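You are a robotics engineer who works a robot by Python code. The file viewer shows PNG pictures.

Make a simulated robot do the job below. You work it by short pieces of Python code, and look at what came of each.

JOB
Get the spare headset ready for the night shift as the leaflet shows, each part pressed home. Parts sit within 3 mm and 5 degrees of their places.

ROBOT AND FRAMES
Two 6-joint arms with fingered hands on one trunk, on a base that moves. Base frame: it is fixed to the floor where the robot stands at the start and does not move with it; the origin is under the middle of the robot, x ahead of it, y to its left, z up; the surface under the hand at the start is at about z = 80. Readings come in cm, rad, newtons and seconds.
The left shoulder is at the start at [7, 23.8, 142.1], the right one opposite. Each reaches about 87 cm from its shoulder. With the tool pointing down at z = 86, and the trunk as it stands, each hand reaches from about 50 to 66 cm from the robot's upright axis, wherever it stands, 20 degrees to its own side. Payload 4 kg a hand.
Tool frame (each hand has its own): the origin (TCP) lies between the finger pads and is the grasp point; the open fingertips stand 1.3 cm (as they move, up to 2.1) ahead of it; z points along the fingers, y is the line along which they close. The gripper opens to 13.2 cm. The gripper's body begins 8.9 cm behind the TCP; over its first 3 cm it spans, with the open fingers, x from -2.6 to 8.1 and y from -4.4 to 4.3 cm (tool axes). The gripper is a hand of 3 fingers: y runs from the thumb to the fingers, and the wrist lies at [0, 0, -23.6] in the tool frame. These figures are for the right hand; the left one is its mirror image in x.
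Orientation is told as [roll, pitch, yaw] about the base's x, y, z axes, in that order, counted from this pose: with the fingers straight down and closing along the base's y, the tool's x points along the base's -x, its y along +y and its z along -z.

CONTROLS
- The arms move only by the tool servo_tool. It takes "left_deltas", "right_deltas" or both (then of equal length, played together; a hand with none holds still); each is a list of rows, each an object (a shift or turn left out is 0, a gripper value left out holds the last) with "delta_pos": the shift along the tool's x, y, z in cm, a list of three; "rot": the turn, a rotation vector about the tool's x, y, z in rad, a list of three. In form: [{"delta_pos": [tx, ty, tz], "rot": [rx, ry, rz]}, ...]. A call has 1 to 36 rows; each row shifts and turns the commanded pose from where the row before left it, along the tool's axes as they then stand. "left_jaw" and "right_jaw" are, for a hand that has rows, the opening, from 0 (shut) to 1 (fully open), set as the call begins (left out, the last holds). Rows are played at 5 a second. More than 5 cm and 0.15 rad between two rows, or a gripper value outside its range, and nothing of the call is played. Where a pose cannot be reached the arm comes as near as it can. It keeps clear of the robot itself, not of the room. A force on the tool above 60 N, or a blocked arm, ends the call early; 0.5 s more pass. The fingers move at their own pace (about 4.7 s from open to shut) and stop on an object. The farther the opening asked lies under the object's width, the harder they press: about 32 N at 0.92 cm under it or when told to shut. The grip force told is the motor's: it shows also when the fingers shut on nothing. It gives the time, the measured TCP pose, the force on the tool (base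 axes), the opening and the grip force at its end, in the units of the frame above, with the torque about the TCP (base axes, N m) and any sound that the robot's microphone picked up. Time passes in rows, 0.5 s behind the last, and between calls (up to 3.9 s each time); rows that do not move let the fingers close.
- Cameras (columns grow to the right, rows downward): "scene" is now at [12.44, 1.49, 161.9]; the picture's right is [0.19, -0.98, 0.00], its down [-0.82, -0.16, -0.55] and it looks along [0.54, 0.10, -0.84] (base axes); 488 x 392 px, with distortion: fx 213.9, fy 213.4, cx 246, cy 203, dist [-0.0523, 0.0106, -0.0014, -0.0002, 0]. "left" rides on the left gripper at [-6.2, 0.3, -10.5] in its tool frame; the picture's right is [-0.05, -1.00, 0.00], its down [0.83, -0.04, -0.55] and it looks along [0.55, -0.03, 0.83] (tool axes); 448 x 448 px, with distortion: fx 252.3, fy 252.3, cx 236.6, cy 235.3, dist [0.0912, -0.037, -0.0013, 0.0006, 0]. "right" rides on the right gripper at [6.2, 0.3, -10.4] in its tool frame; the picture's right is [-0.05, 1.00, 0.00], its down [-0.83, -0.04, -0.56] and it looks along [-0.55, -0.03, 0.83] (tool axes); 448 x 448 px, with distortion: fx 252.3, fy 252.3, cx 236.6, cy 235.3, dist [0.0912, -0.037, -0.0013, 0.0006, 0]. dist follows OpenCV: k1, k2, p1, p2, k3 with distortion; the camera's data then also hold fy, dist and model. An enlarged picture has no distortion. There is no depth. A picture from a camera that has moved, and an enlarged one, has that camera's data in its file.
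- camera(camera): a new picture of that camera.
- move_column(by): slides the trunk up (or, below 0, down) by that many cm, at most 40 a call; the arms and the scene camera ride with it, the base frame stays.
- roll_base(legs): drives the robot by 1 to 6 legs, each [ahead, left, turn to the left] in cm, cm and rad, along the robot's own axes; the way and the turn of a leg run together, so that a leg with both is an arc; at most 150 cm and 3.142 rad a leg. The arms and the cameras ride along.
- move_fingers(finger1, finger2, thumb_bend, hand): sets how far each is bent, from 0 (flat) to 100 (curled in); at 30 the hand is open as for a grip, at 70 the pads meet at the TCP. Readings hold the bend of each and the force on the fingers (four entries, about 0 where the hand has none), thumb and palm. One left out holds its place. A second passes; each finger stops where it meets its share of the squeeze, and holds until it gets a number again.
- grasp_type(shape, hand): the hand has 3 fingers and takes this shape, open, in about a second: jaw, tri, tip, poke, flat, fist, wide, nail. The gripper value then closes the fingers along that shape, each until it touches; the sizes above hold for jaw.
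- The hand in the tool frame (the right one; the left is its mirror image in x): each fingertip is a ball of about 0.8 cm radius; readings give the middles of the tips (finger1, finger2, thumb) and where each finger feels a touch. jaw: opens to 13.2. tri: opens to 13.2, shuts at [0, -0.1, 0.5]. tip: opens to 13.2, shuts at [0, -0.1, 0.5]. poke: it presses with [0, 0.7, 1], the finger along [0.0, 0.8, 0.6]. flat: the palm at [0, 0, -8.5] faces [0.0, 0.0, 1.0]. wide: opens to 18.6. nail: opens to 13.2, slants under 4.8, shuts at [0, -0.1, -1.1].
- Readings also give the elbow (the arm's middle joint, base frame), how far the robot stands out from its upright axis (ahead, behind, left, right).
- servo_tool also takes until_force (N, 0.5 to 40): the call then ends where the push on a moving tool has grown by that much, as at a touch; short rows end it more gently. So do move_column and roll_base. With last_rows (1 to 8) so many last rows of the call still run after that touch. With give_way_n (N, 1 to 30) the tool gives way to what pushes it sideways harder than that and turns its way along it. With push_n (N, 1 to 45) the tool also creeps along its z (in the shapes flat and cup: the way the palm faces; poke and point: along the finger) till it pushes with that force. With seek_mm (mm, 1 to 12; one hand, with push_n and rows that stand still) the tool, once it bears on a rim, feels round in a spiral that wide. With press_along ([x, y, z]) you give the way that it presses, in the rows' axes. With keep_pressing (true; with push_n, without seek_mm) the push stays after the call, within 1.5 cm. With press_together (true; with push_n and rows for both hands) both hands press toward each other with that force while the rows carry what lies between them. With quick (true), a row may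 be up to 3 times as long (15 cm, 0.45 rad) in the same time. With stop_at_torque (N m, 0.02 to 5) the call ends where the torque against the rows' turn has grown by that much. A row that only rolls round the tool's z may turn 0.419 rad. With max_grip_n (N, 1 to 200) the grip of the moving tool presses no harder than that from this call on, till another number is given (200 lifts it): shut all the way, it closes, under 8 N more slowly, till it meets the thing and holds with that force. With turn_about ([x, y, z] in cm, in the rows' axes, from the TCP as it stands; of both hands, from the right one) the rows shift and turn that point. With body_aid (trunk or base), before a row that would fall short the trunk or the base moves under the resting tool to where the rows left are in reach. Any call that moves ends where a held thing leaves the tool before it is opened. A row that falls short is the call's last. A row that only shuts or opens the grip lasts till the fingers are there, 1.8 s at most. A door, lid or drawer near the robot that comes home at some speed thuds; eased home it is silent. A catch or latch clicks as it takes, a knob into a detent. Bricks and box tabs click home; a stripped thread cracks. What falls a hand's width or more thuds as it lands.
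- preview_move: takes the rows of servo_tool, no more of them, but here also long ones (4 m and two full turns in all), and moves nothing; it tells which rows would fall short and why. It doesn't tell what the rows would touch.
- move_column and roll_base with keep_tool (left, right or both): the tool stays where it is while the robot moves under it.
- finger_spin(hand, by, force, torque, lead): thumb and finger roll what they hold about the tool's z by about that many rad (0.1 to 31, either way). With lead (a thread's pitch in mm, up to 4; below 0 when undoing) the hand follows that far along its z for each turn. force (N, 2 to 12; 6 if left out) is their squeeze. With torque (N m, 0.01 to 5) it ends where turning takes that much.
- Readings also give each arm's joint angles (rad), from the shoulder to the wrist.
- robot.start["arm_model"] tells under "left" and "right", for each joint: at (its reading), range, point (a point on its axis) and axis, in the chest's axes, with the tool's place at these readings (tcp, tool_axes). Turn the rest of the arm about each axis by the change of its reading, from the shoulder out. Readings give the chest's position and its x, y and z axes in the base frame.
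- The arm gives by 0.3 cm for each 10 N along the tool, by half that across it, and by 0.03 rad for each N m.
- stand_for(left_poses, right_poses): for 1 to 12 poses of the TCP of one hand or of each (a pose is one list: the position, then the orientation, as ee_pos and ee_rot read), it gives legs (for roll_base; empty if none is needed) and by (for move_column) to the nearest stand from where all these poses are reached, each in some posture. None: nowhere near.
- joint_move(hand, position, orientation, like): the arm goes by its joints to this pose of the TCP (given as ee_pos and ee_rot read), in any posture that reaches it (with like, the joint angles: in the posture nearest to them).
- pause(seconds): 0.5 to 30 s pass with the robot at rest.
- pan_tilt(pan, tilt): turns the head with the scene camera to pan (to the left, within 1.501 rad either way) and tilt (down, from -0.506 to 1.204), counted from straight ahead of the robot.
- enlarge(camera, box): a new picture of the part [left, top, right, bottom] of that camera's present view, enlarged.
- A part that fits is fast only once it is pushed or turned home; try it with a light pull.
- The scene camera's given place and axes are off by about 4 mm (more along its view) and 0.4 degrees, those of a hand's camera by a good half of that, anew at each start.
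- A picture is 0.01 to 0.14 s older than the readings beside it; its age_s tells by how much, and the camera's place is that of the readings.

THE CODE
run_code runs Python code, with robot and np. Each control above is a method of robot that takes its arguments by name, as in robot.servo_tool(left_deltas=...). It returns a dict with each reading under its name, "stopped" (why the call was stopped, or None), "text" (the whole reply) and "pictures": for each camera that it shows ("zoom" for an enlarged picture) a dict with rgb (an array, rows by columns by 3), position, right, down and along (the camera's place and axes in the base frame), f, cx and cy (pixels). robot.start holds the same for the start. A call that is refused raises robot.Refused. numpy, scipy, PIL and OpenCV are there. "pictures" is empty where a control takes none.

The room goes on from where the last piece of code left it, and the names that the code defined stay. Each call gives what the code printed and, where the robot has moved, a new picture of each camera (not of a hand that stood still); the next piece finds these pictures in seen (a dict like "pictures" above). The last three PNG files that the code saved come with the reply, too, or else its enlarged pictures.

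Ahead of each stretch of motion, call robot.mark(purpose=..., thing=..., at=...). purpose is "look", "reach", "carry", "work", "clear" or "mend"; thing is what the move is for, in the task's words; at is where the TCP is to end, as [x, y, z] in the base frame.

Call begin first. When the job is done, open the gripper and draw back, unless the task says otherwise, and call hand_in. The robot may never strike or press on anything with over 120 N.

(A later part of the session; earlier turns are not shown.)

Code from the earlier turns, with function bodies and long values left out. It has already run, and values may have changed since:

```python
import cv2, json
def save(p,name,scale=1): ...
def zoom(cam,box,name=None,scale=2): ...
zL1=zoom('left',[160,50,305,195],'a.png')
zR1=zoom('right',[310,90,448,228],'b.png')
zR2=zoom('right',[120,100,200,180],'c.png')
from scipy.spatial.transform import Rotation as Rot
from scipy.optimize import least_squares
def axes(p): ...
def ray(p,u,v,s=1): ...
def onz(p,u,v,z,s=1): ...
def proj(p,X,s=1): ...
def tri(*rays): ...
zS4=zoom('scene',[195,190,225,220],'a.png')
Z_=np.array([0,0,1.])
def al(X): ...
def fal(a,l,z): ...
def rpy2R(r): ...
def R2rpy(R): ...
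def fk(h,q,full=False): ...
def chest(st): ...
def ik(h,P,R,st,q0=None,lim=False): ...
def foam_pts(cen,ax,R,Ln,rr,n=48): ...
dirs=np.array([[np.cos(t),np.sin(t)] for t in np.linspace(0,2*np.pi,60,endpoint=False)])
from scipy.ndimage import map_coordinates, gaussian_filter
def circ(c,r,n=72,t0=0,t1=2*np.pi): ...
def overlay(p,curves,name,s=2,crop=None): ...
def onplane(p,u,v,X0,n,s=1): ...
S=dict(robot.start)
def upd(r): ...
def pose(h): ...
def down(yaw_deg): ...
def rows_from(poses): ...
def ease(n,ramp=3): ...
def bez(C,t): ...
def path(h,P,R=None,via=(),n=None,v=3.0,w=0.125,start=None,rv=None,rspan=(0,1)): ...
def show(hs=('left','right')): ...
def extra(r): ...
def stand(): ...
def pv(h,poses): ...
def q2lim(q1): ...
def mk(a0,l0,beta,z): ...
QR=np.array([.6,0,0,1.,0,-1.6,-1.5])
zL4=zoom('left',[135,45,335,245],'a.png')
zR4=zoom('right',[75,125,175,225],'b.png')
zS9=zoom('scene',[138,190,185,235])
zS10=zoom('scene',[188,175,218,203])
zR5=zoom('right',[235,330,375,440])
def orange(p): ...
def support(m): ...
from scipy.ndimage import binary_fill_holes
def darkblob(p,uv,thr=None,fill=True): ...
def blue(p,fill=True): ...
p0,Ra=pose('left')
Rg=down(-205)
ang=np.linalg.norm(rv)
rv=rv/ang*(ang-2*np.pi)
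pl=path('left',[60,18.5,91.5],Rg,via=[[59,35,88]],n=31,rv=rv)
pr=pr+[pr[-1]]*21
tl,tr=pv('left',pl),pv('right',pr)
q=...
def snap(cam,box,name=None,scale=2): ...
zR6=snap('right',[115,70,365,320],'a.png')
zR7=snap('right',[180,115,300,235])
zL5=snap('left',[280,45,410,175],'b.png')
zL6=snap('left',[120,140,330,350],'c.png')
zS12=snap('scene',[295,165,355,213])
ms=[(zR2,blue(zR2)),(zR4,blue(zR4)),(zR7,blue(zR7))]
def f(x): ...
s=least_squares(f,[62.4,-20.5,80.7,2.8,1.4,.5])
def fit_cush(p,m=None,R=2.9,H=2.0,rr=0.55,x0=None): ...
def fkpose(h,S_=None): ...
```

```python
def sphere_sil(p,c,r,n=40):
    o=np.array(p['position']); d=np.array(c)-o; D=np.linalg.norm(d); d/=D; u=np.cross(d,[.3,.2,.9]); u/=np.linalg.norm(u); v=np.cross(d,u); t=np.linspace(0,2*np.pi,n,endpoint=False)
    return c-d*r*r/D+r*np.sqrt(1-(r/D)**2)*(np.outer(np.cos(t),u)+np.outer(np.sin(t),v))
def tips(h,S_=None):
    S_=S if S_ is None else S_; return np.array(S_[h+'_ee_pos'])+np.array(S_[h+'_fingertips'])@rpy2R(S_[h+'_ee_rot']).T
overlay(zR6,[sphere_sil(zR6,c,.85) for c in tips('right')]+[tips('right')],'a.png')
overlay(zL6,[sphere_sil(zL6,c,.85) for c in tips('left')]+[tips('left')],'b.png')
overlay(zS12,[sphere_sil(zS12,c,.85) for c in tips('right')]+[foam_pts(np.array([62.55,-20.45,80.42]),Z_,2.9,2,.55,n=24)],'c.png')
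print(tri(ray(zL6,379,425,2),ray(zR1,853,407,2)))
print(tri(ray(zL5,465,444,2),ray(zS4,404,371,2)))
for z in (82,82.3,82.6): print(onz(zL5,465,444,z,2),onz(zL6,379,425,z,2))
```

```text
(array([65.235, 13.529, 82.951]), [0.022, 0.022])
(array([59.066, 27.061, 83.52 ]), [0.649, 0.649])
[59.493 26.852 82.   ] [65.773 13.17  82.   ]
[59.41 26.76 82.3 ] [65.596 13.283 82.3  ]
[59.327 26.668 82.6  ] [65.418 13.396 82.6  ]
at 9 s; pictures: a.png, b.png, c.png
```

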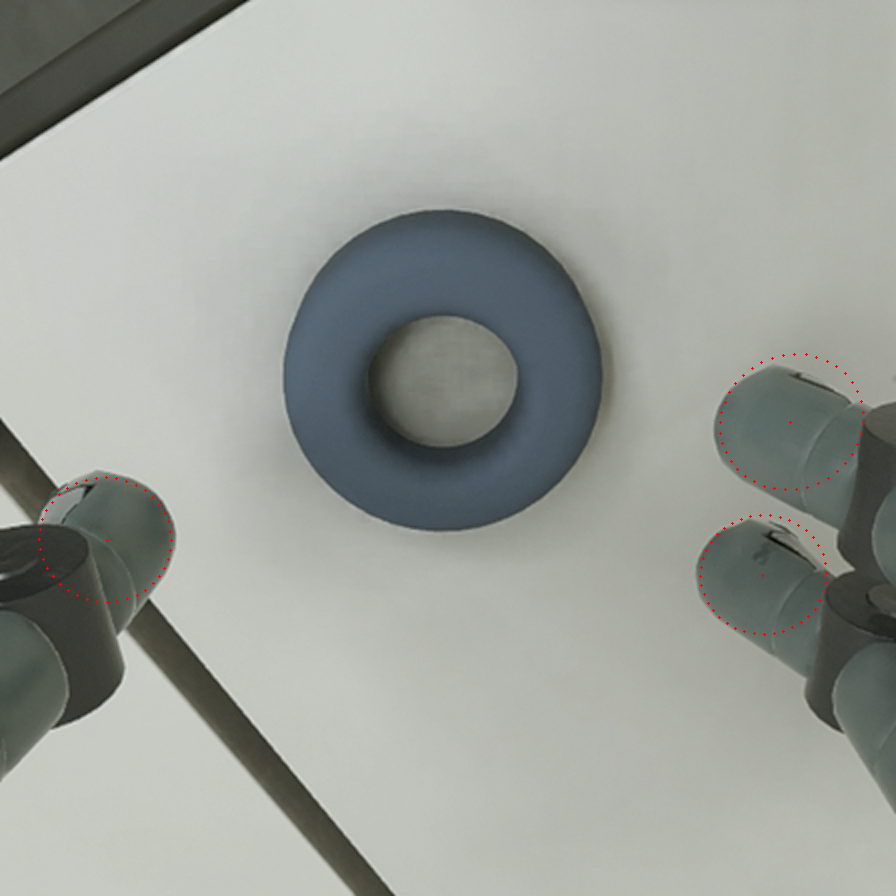

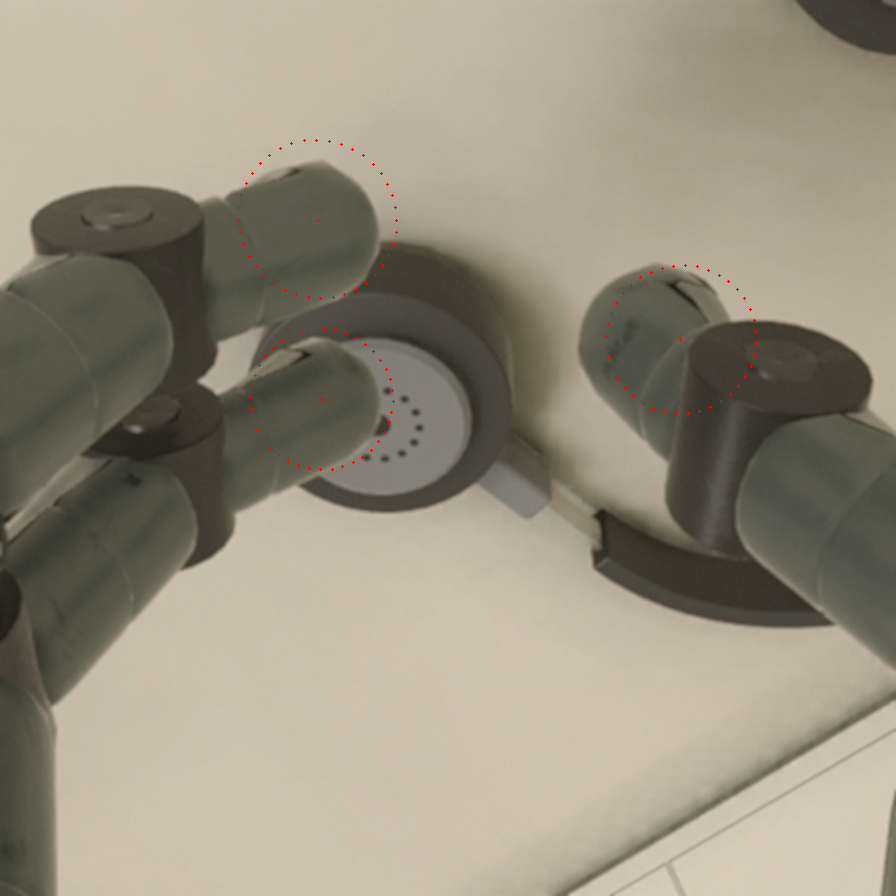

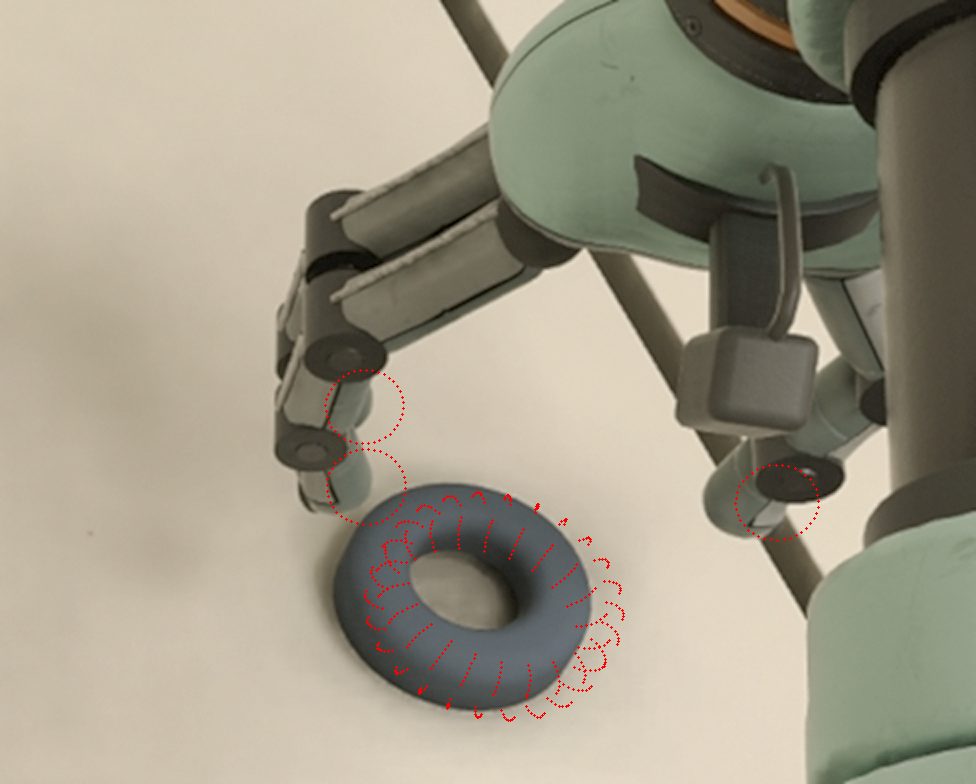

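```python
def go(h,poses,jaw=None,**kw):
    a={h+'_deltas':rows_from(poses)}
    if jaw is not None: a[h+'_jaw']=float(jaw)
    r=upd(robot.servo_tool(**a,**kw)); return r
def still(h,n,jaw=None,**kw):
    a={h+'_deltas':[{'delta_pos':[0,0,0]}]*n}
    if jaw is not None: a[h+'_jaw']=float(jaw)
    return upd(robot.servo_tool(**a,**kw))
robot.mark(purpose='reach',thing='first ear cushion',at=[62.55,-20.45,81.1])
r=go('right',path('right',[62.55,-20.45,81.1],down(0),n=8),until_force=4); show(['right']); extra(r)
if r['stopped'] is None:
    zR8=snap('right',[150,150,340,340])
    r=still('right',4,jaw=0.33,max_grip_n=22); show(['right']); extra(r)
    zR9=snap('right',[150,150,340,340],'a.png')
    for z in (zR8,zR9):
        c,e=fit_cush(z); p,R=np.array(z['S']['right_ee_pos']),rpy2R(z['S']['right_ee_rot']); print(c,e,R.T@(c-p))
```

```text
t 12.7 stopped stopped in row 8 (right hand): the force on the tool changed by as much as was asked; the commanded pose now lies on the row's line, as far along as the tool got chest [0.57, -0.13, 129.02] base [-0.26, 0.22, 0.004]
right pos [62.46, -20.51, 81.35] al [ 48.718 -44.142  81.35 ] rot [0.004, -0.004, -0.001] F(al) [ 0.376  0.599 -0.2  ] M [0.06, -0.01, 0.01] gap 7.35 grip 0.0
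   tips [[1.21, 4.51, 0.43], [-1.18, 4.53, 0.54], [0.0, -4.6, 0.35]] bend [48.0, 48.0, 48.0] ff [0.8, 0.1, 0.0, 0.0, 0.0, 0.0] q [0.724, -0.058, 0.0, 0.883, -0.04, -1.6, -1.534] elbow [ 18.922 -32.266 107.16 ]
right_touch: [[1.45, 4.67, 1.35], -, -]
right joints allow a turn about the tool's z of: [4.538, -1.396]
stopped in row 8 (right hand): the force on the tool changed by as much as was asked; the commanded pose now lies on the row's line, as far along as the tool got
at 13 s; pictures: scene, right
```

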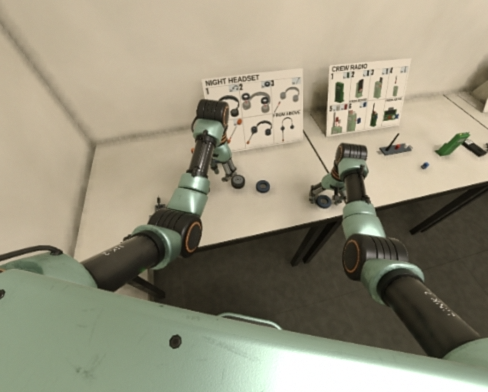

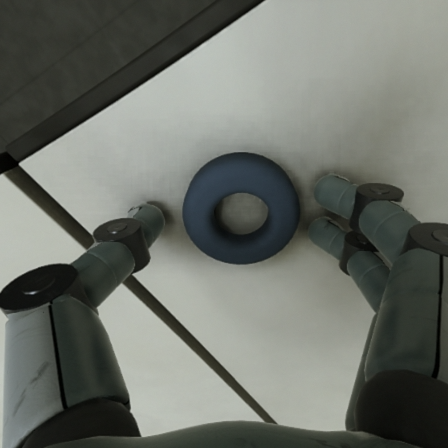

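```python
zR8=snap('right',[150,120,340,310])
p,R=pose('right')
r=go('right',path('right',[62.52,-20.45,81.55],down(0),n=2)+[(np.array([62.52,-20.45,81.55]),down(0))]*3,jaw=0.33,max_grip_n=22); show(['right']); extra(r)
zR9=snap('right',[150,120,340,310],'a.png')
def intool(z,X,h=None):
    h=h or z['cam']; return (np.array(X)-np.array(z['S'][h+'_ee_pos']))@rpy2R(z['S'][h+'_ee_rot'])
for z in (zR8,zR9):
    c,e=fit_cush(z); print(c,e,intool(z,c))
zS13=snap('scene',[295,170,355,218],'b.png')
```

```text
t 14.1 stopped None chest [0.58, -0.14, 129.02] base [-0.26, 0.22, 0.004]
right pos [62.45, -20.4, 81.61] al [ 48.753 -44.037  81.61 ] rot [0.002, -0.004, -0.001] F(al) [ 0.193 -0.305 -0.6  ] M [-0.01, -0.03, 0.04] gap 4.89 grip 18.9
   tips [[1.21, 3.28, 0.49], [-1.32, 3.23, 0.53], [-0.03, -3.19, 0.39]] bend [55.0, 56.0, 55.0] ff [10.3, 9.4, 0.0, 0.0, 19.2, 0.1] q [0.726, -0.059, 0.0, 0.885, -0.044, -1.604, -1.532] elbow [ 18.922 -32.266 107.16 ]
left_mean force: [0.14, 0.02, -0.15]
right_mean force: [0.0, -0.19, -0.07]
right_touch: [[0.98, 2.86, 0.53], [-0.85, 2.7, 0.5], [0.03, -2.62, 0.48]]
right joints allow a turn about the tool's z of: [4.538, -1.396]
[ 62.467 -20.514  80.53 ] 0.424065108877986 [-0.003 -0.008  0.82 ]
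[ 61.47  -19.895  83.135] 23.708019946332957 [ 0.975  0.507 -1.528]
at 14 s; pictures: scene, right, a.png, b.png
```

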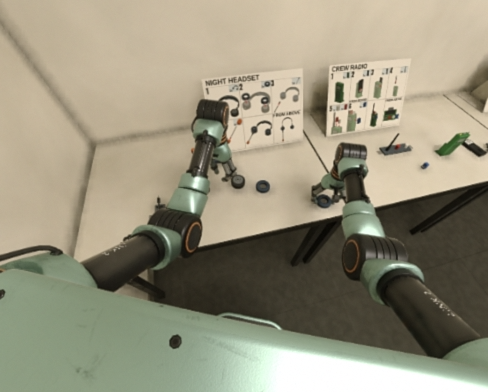

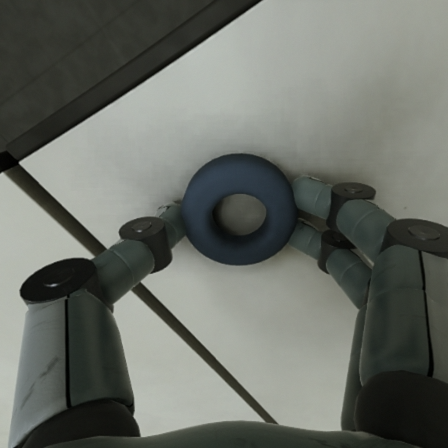

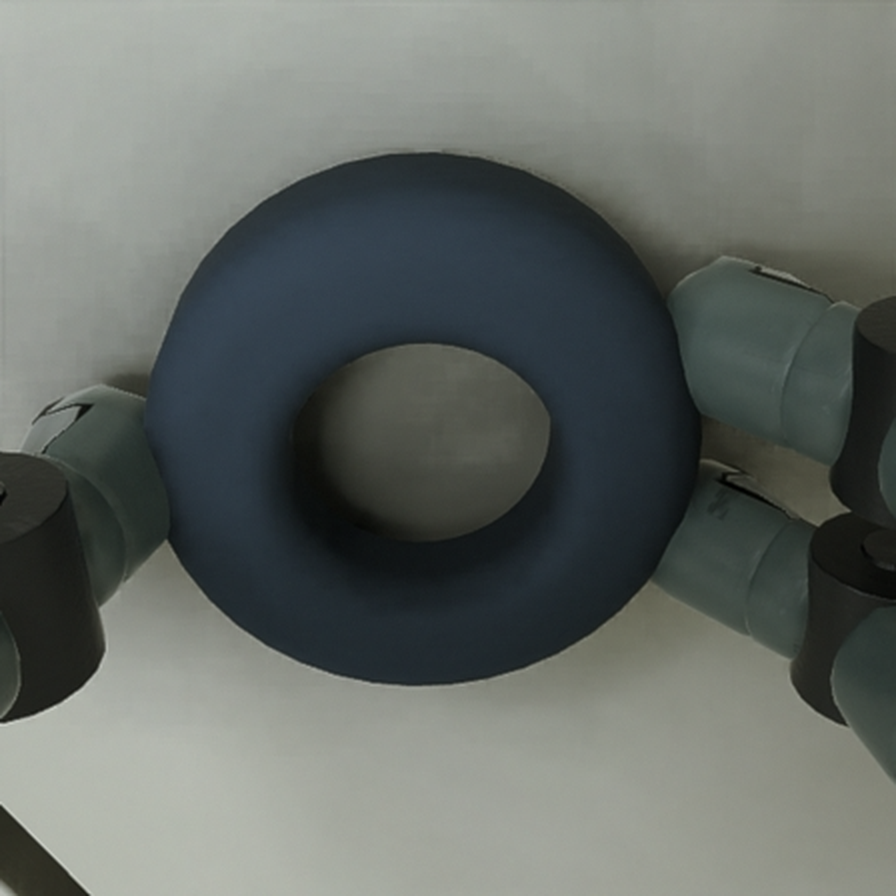

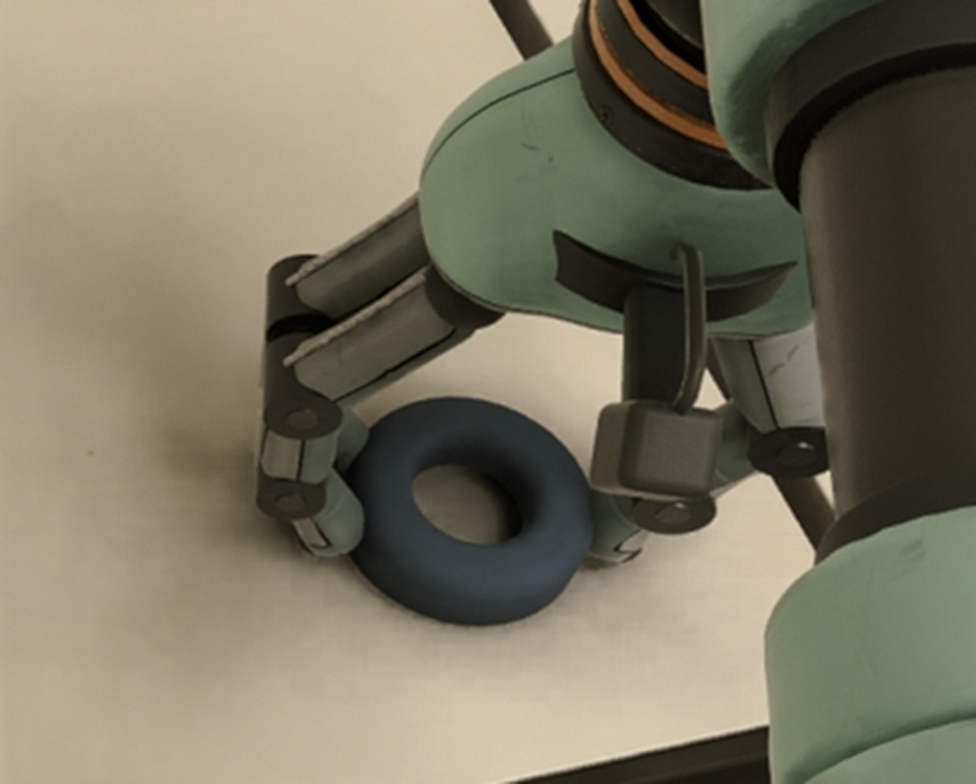

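```python
def leg_to(st):
    x,y,hd=S['robot x, y, heading']; dth=st[2]-hd
    d=np.array([[np.cos(hd),np.sin(hd)],[-np.sin(hd),np.cos(hd)]])@np.array([st[0]-x,st[1]-y])
    if abs(dth)>1e-4:
        V=np.array([[np.sin(dth),-(1-np.cos(dth))],[1-np.cos(dth),np.sin(dth)]])/dth; d=np.linalg.solve(V,d)
    return [float(d[0]),float(d[1]),float(dth)]
stA=mk(2.5,-4,17,129)
for k,v,zs in [('c1',(65.2,3.4),(81.5,88)),('cupR',(65.2,13.5),(84,88)),('cupL',(59.3,26.6),(84,88,92))]:
    for z in zs:
        q,e,mg,pts=ik('right',[*v,z],down(41),stA,QR); print('   ',k,z,q,round(e,2),mg.min().round(2),'add',round(q[1]-q2lim(q[0]),2))
robot.mark(purpose='carry',thing='first ear cushion to the right ear cup',at=[65.2,13.5,84.2])
pr=path('right',[54.3,-27.6,88],down(0),via=[[62.45,-20.4,88]],n=9); t=pv('right',pr); print(t)
if t is None:
    r=go('right',pr); show(['right']); extra(r)
    if r['stopped'] is None:
        lg=leg_to(stA); print(lg,stA)
        r=upd(robot.roll_base(legs=[lg])); show(); extra(r)
```

```text
c1 81.5 [ 0.294  0.32   0.     1.497  0.313 -1.798 -1.595] 0.0 0.21 add 0.48
    c1 88 [ 0.343  0.363  0.     1.631  0.37  -1.973 -1.548] 0.0 0.03 add 0.52
    cupR 84 [ 0.517  0.095  0.     1.297  0.084 -1.817 -1.598] 0.0 0.19 add 0.29
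    cupR 88 [ 0.545  0.101  0.     1.38   0.091 -1.929 -1.591] 0.0 0.08 add 0.3
    cupL 84 [ 0.69  -0.187  0.     0.993 -0.146 -1.693 -1.468] 0.0 0.21 add 0.06
    cupL 88 [ 0.704 -0.197  0.     1.094 -0.155 -1.808 -1.478] 0.0 0.2 add 0.05
    cupL 92 [ 0.735 -0.206  0.     1.168 -0.162 -1.913 -1.486] 0.0 0.09 add 0.05
None
t 16.3 stopped None chest [0.54, -0.17, 129.02] base [-0.26, 0.22, 0.004]
right pos [54.17, -27.72, 88.17] al [ 38.212 -47.356  88.17 ] rot [0.001, 0.005, 0.0] F(al) [ 0.883 -0.721 -0.5  ] M [-0.01, -0.02, 0.03] gap 4.85 grip 16.7
   tips [[1.21, 3.28, 0.49], [-1.32, 3.23, 0.53], [-0.02, -3.34, 0.39]] bend [55.0, 56.0, 55.0] ff [9.3, 7.5, 0.1, 0.0, 16.5, 0.0] q [0.463, 0.108, 0.0, 1.525, 0.106, -1.988, -1.576] elbow [ 10.691 -34.6   101.83 ]
right_touch: [[1.02, 2.79, 0.46], [-0.81, 2.67, 0.51], [0.01, -2.77, 0.37]]
right joints allow a turn about the tool's z of: [4.538, -1.396]
[2.959792201413803, -4.231557648656898, 0.7115849933176752] (np.float64(3.910810216409703), np.float64(-2.637340222880903), np.float64(0.7155849933176752), 129)
t 18.8 stopped None chest [4.42, -2.36, 129.01] base [4.15, -2.48, 0.718]
left pos [36.94, 50.65, 91.38] al [54.348 31.246 91.38 ] rot [-0.002, -0.001, -2.857] F(al) [-0.914 -0.578 -0.2  ] M [-0.03, 0.05, 0.01] gap 2.27 grip 0.0
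   tips [[-1.2, 2.01, 0.53], [1.16, 2.05, 0.54], [0.0, -2.13, 0.38]] bend [63.0, 63.0, 63.0] ff [0.0, 0.0, 0.1, 0.0, 0.0, 0.1] q [0.67, -0.124, 0.0, 1.288, -0.108, -1.957, -1.972] elbow [ 24.52   23.455 106.2  ]
right pos [63.16, 12.44, 88.07] al [ 62.759 -14.325  88.07 ] rot [0.0, 0.004, 0.722] F(al) [ 0.396  0.152 -0.6  ] M [0.0, 0.02, 0.0] gap 4.85 grip 16.6
   tips [[1.21, 3.28, 0.49], [-1.32, 3.23, 0.53], [-0.02, -3.34, 0.39]] bend [55.0, 56.0, 55.0] ff [9.3, 7.6, 0.1, 0.1, 16.6, 0.1] q [0.463, 0.106, 0.0, 1.525, 0.105, -1.988, -1.576] elbow [ 33.454 -23.082 101.97 ]
right_touch: [[0.88, 2.76, 0.54], [-0.89, 2.7, 0.54], [-0.02, -2.7, 0.31]]
at 19 s; pictures: scene, right, left
```

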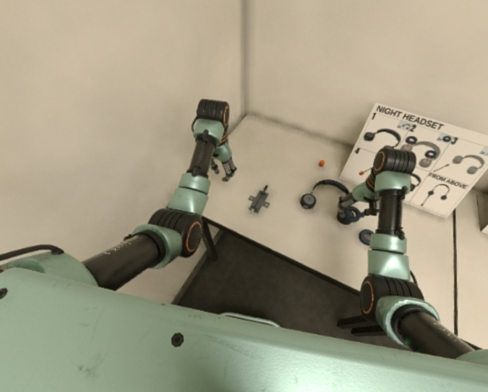

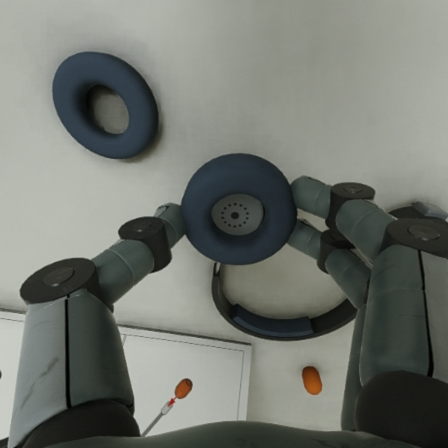

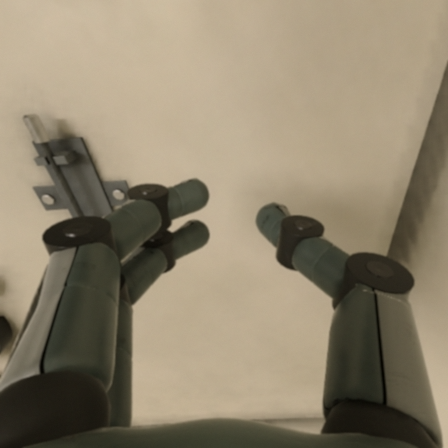

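```python
P3=dict(seen)
zR10=snap('right',[150,120,340,310],'a.png'); zR11=snap('right',[197,178,272,253]); zR12=snap('right',[40,40,170,170]); zF3=snap('right',[275,343,350,418],'b.png'); zR13=snap('right',[120,300,270,440])
zL9=snap('left',[5,100,135,230],'c.png'); zS14=snap('scene',[235,178,285,220]); zS15=snap('scene',[292,186,326,214]); zF4=snap('scene',[310,154,332,172])
def dots(p,thr=0.72,minA=4,maxA=3000,k=31):
    g=gaussian_filter(p['rgb'].astype(float).mean(2),.6); bg=cv2.morphologyEx(g,cv2.MORPH_CLOSE,cv2.getStructuringElement(cv2.MORPH_ELLIPSE,(k,k)))
    m=(g<thr*bg).astype(np.uint8); n,lab,st,cen=cv2.connectedComponentsWithStats(m)
    return [(cen[i],st[i,4]) for i in range(1,n) if minA<=st[i,4]<=maxA and st[i,4]>0.5*st[i,2]*st[i,3] and 0.35<st[i,2]/st[i,3]<2.8]
def cupdots(p,guess,k=51):
    D=dots(p,k=k); X=np.array([onz(p,*d[0],guess[2]) for d in D]); near=[i for i in range(len(D)) if np.linalg.norm(X[i,:2]-np.array(guess[:2]))<1.6]
    i0=max(near,key=lambda i:D[i][1]); rr=np.linalg.norm(X-X[i0],axis=1); ring=[i for i in range(len(D)) if .75<rr[i]<1.1]
    return D[i0][0],np.array([D[i][0] for i in ring]),X[i0],rr[ring]
for nm,p,g in [('R11',zR11,[65.2,13.5,83]),('R1',zR1,[65.2,13.5,83]),('L5',zL5,[59.3,26.6,83]),('S4',zS4,[59.4,27.9,83]),('S10',zS10,[59.4,27.9,83]),('S15',zS15,[59,27.5,83])]:
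    c,ring,X,rr=cupdots(p,g); print(nm,c,X,len(rr),rr.mean(),rr.std(),p['position'][2]-83)
print(tri(ray(zR11,*cupdots(zR11,[65.2,13.5,83])[0]),ray(zR1,*cupdots(zR1,[65.2,13.5,83])[0])))
print(fit_cush(zR12),fit_cush(zR1))
```

```text
R11 [226.466 222.919] [65.13 13.79 83.  ] 14 0.8912165798478998 0.0018240165778696147 15.569999999999993
R1 [426.181 202.833] [65.226 13.496 83.   ] 11 0.8931797313054026 0.004468779229187213 31.590000000000003
L5 [231.744 222.122] [59.218 26.535 83.   ] 14 0.8937949942295952 0.0023772798633883625 18.989999999999995
S4 [201.819 185.07 ] [59.434 27.917 83.   ] 14 0.9064872266740702 0.003884132919097772 78.9
S10 [227.683 153.362] [59.456 27.862 83.   ] 14 0.9081738050816487 0.0038992758226349747 65.88
S15 [244.318 181.054] [58.917 27.466 83.   ] 14 0.9031496564663601 0.0029669038779735076 65.87
(array([65.454, 14.036, 82.282]), [0.008, 0.008])
(array([65.272,  3.751, 80.432]), np.float64(0.5290907591104742)) (array([65.357,  3.554, 80.45 ]), np.float64(0.21500189775500123))
at 19 s; pictures: a.png, b.png, c.png
```

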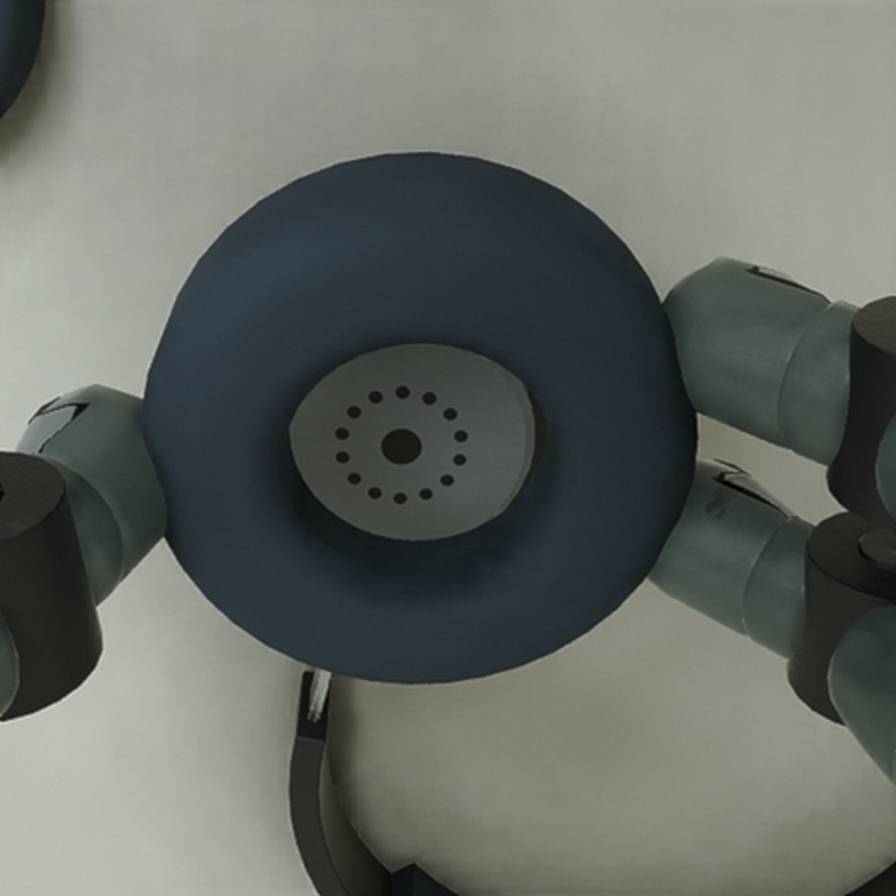

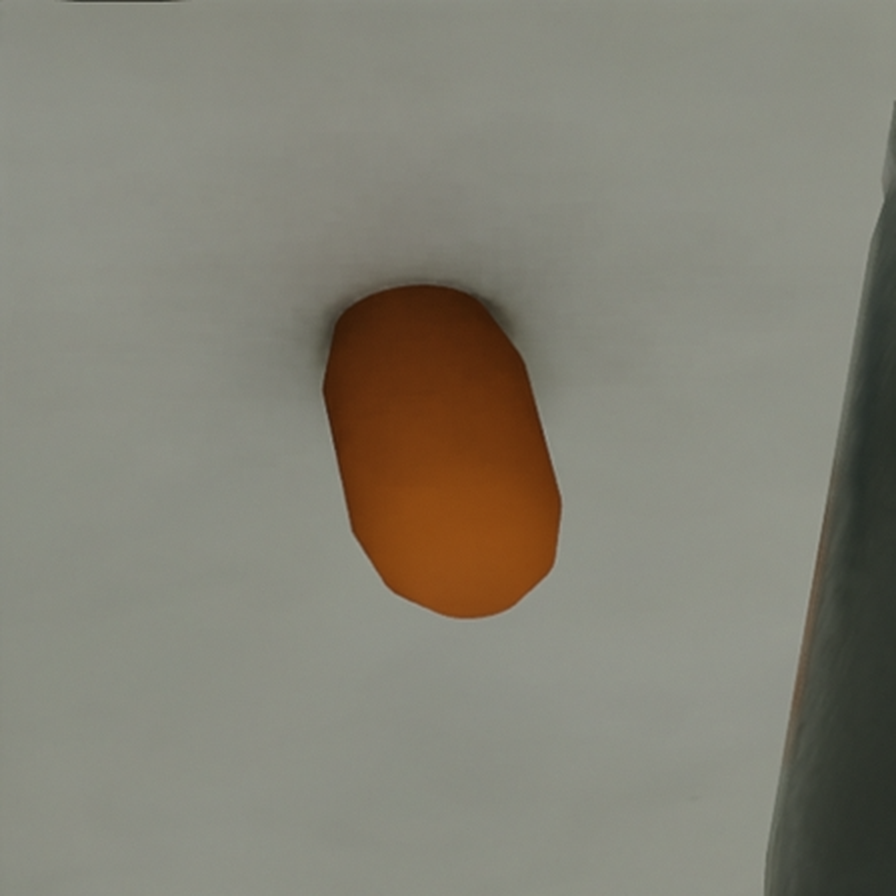

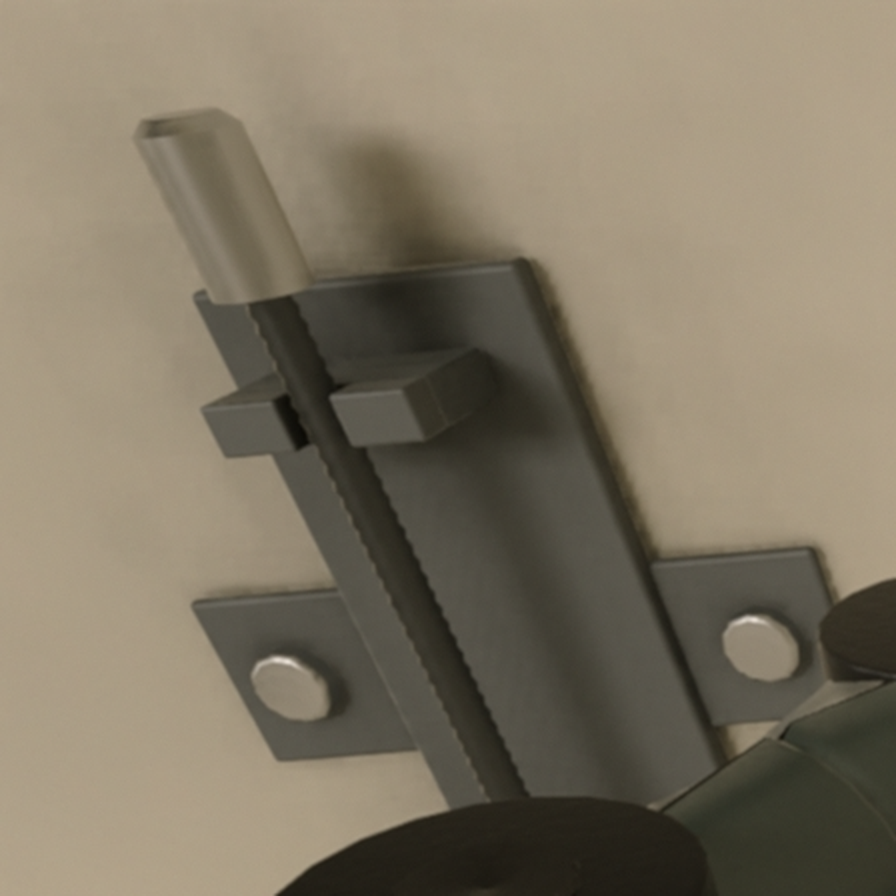

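```python
def cush_in_hand(z):
    a=gaussian_filter(z['rgb'].astype(float),(.7,.7,0)); m=((a[...,2]-a[...,1]>2)&(a[...,0]<90)).astype(np.uint8)
    m=cv2.morphologyEx(m,cv2.MORPH_OPEN,np.ones((5,5),np.uint8)); n,lab,st,_=cv2.connectedComponentsWithStats(m); m=binary_fill_holes(lab==(1+st[1:,4].argmax()))
    c,e=fit_cush(z,m,x0=np.array(z['S']['right_ee_pos'])-[0,0,1]); return c,e
for z in (zR8,zR9,zR10):
    c,e=cush_in_hand(z); print(c,e,intool(z,c))
cR=onz(zR11,226.47,222.92,82.9); print(cR)
Rr=down(41.3); ct=np.array([0.0,-0.03,0])
tgt=np.array([cR[0],cR[1],84.95])-Rr@ct
robot.mark(purpose='carry',thing='first ear cushion onto the right ear cup',at=[float(tgt[0]),float(tgt[1]),84.1])
r=go('right',path('right',tgt,Rr,via=[tgt+[0,0,2.2]],n=7),until_force=4); show(['right']); extra(r)
zR14=snap('right',[197,178,272,253],'a.png')
print([(onz(zR14,*d[0],82.9)[:2],d[1]) for d in dots(zR14,k=51)])
zS16=snap('scene',[325,190,375,235],'b.png')
```

```text
[ 62.634 -20.56   80.284] 1.4011444619165625 [-0.17  -0.054  1.066]
[ 62.763 -20.409  80.238] 1.7092317580915397 [-0.307 -0.011  1.373]
[63.232 12.502 86.893] 1.636624101311463 [-0.1   -0.001  1.177]
[65.174 13.824 82.9  ]
t 21.0 stopped None chest [4.41, -2.36, 129.01] base [4.15, -2.48, 0.718]
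right pos [65.17, 13.73, 84.96] al [ 65.12  -13.964  84.96 ] rot [0.0, 0.006, 0.722] F(al) [ 0.121 -0.711 -0.3  ] M [0.01, -0.01, 0.01] gap 4.85 grip 16.8
   tips [[1.21, 3.28, 0.49], [-1.32, 3.23, 0.53], [-0.02, -3.34, 0.39]] bend [55.0, 56.0, 55.0] ff [9.3, 7.4, 0.1, 0.0, 16.5, 0.0] q [0.511, 0.099, 0.0, 1.344, 0.089, -1.859, -1.593] elbow [ 35.017 -22.104 102.89 ]
right_touch: [[0.95, 2.75, 0.47], [-0.9, 2.68, 0.5], [0.06, -2.71, 0.38]]
right joints allow a turn about the tool's z of: [4.538, -1.396]
[(array([64.231, 14.01 ]), np.int32(183)), (array([64.365, 14.353]), np.int32(358)), (array([65.725, 13.209]), np.int32(340)), (array([64.681, 14.59 ]), np.int32(314)), (array([65.907, 13.563]), np.int32(320)), (array([65.067, 14.67 ]), np.int32(323)), (array([64.658, 15.393]), np.int32(16)), (array([65.916, 13.958]), np.int32(326)), (array([65.453, 14.572]), np.int32(313)), (array([65.755, 14.317]), np.int32(330)), (array([66.657, 13.417]), np.int32(12)), (array([65.336, 15.596]), np.int32(9)), (array([65.383, 15.604]), np.int32(4)), (array([66.884, 14.527]), np.int32(20))]
at 21 s; pictures: scene, right, a.png, b.png
```

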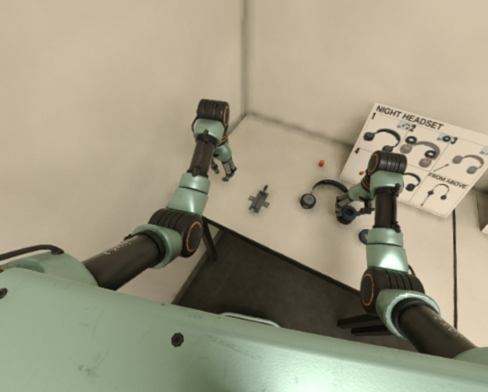

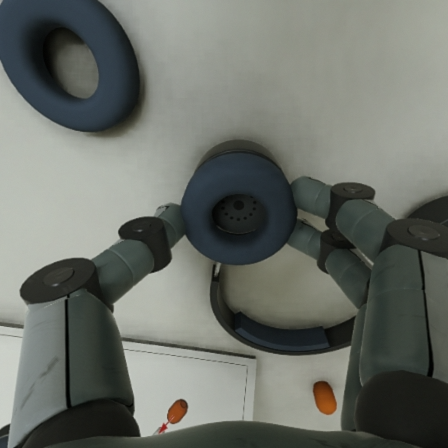

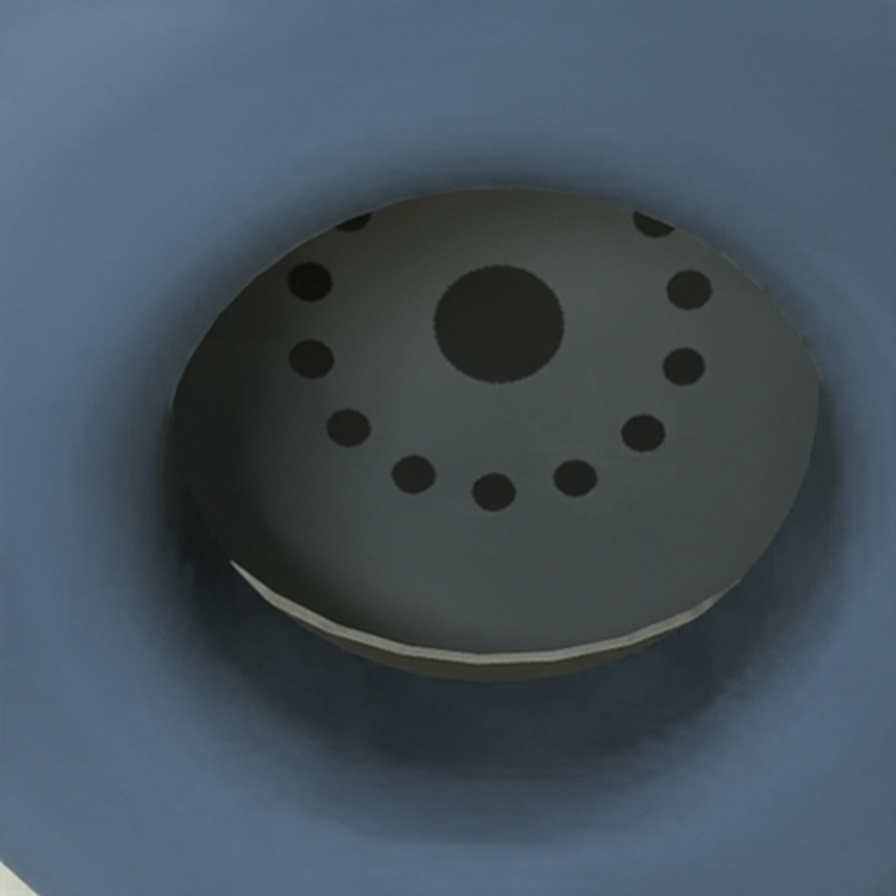

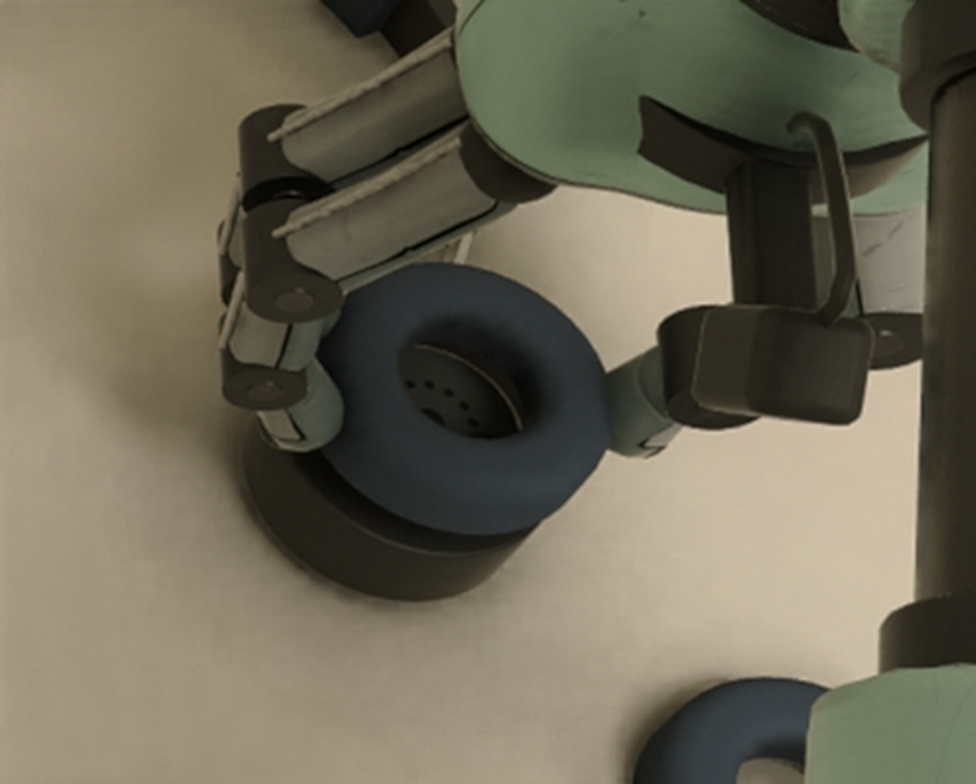

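```python
def ringfit(p,pts,c=None,r=0.9):
    best=None
    def f(x):
        X=np.array([onz(p,*uv,x[2]) for uv in pts]); out=np.linalg.norm(X[:,:2]-x[:2],axis=1)-r
        if c is not None: out=np.r_[out,onz(p,*c,x[2])[:2]-x[:2]]
        return out
    x0=np.r_[np.mean([onz(p,*uv,83) for uv in pts],0)]
    s=least_squares(f,x0); return s.x,np.sqrt(np.mean(s.fun**2))
pts=[d[0] for d in dots(zR14,k=51) if 290<d[1]<345]
X,e=ringfit(zR14,pts,(249.3,161.5)); print(X,e,intool(zR14,X))
# cushion profile from all views
def rev(c,prof,ax=Z_,n=64):
    ax=ax/np.linalg.norm(ax); u=np.cross(ax,[0.3,0.9,0.1]); u/=np.linalg.norm(u); v=np.cross(ax,u); t=np.linspace(0,2*np.pi,n,endpoint=False)
    E=np.outer(np.cos(t),u)+np.outer(np.sin(t),v); return np.vstack([c+h*ax+r*E for r,h in prof])
V=[zR1,zR2,zR4,zR7,zR8,zR12]; SU=[support(blue(p)) for p in V]; X0=[fit_cush(p)[0]-[0,0,.5] for p in V]
def cprof(x): return [(x[0],0),(2.9,x[1]),(x[2],x[3]),(x[4],x[5])]
def f(x):
    return np.concatenate([(proj(p,rev(x[6+3*i:9+3*i],cprof(x)))@dirs.T).max(0)-SU[i] for i,p in enumerate(V)])
s=least_squares(f,np.r_[2.7,.5,2.8,1.1,2.4,1.5,np.ravel(X0)]); print(s.x[:6],np.sqrt(np.mean(s.fun**2))); print(s.x[6:].reshape(-1,3)); CP=cprof(s.x)
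print(intool(zR8,s.x[18:21]))
p,R=np.array(zR10['S']['right_ee_pos']),rpy2R(zR10['S']['right_ee_rot'])
overlay(zR10,[rev(p+R@np.array([0,-0.06,1.66]),CP,-R[:,2])],'a.png')
```

```text
[65.098 13.825 82.76 ] 0.0015808034504710593 [-0.022  0.119  2.2  ]
[2.896 1.015 2.87  1.214 2.78  1.398] 0.3219621201126528
[[ 65.376   3.58   79.815]
 [ 62.56  -20.52   79.772]
 [ 62.56  -20.528  79.75 ]
 [ 62.572 -20.393  79.905]
 [ 62.483 -20.515  79.92 ]
 [ 65.285   3.74   79.818]]
[-0.017 -0.01   1.43 ]
at 21 s; pictures: a.png
```

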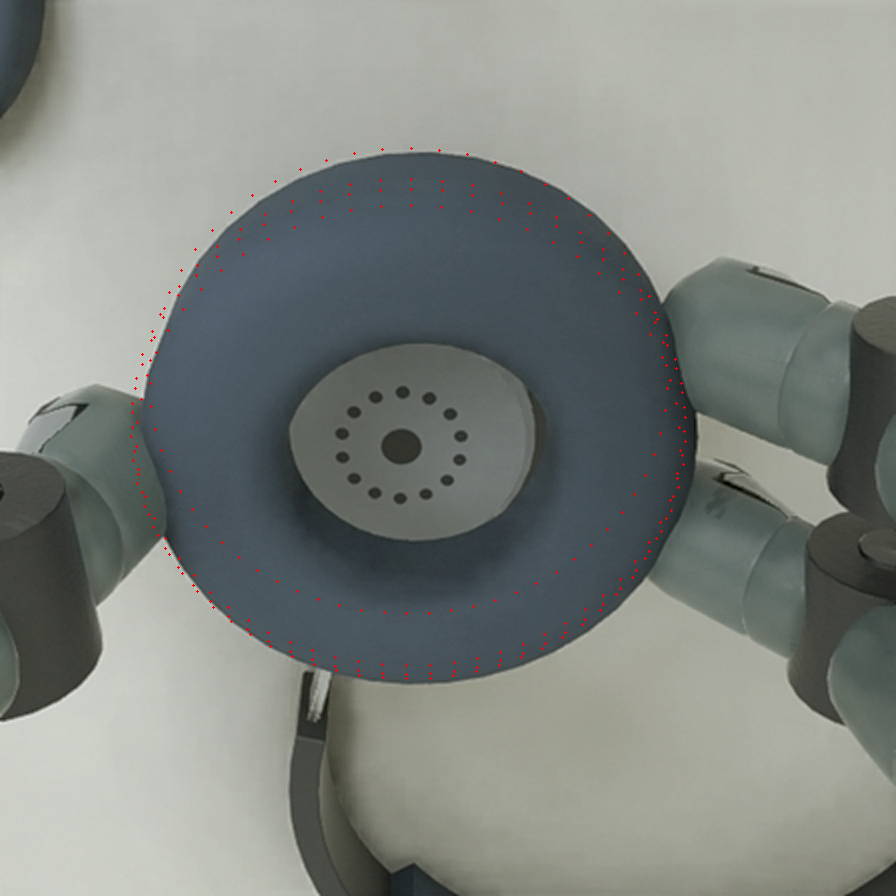

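```python
def rel(h,steps,jaw=None,**kw):
    a={h+'_deltas':[{'delta_pos':[float(x) for x in s_]} for s_ in steps]}
    if jaw is not None: a[h+'_jaw']=float(jaw)
    return upd(robot.servo_tool(**a,**kw))
robot.mark(purpose='work',thing='press the first ear cushion home on the right ear cup',at=[65.12,13.8,83.9])
r=rel('right',[[0,0.06,0.25]]+[[0,0,0.15]]*9,until_force=12); show(['right']); extra(r)
zR15=snap('right',[197,178,272,253],'a.png'); zS17=snap('scene',[325,190,375,235],'b.png'); zR16=snap('right',[150,120,340,310],'c.png')
```

```text
t 23.3 stopped None chest [4.3, -2.61, 129.06] base [4.14, -2.48, 0.718]
right pos [65.25, 13.88, 83.84] al [ 65.254 -13.86   83.84 ] rot [0.001, 0.0, 0.72] F(al) [-1.696 -0.121 11.1  ] M [0.07, 0.05, 0.02] gap 4.88 grip 17.9
   tips [[1.21, 3.28, 0.49], [-1.32, 3.23, 0.53], [-0.02, -3.34, 0.39]] bend [55.0, 56.0, 55.0] ff [10.5, 8.2, 0.1, 0.0, 18.2, 0.1] q [0.51, 0.098, 0.0, 1.309, 0.089, -1.819, -1.597] elbow [ 34.632 -22.206 102.74 ]
right_touch: [[0.96, 2.85, 0.45], [-0.88, 2.77, 0.57], [0.0, -2.7, 0.35]]
right joints allow a turn about the tool's z of: [4.538, -1.396]
heard: snap
at 23 s; pictures: scene, right, a.png, b.png, c.png
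```

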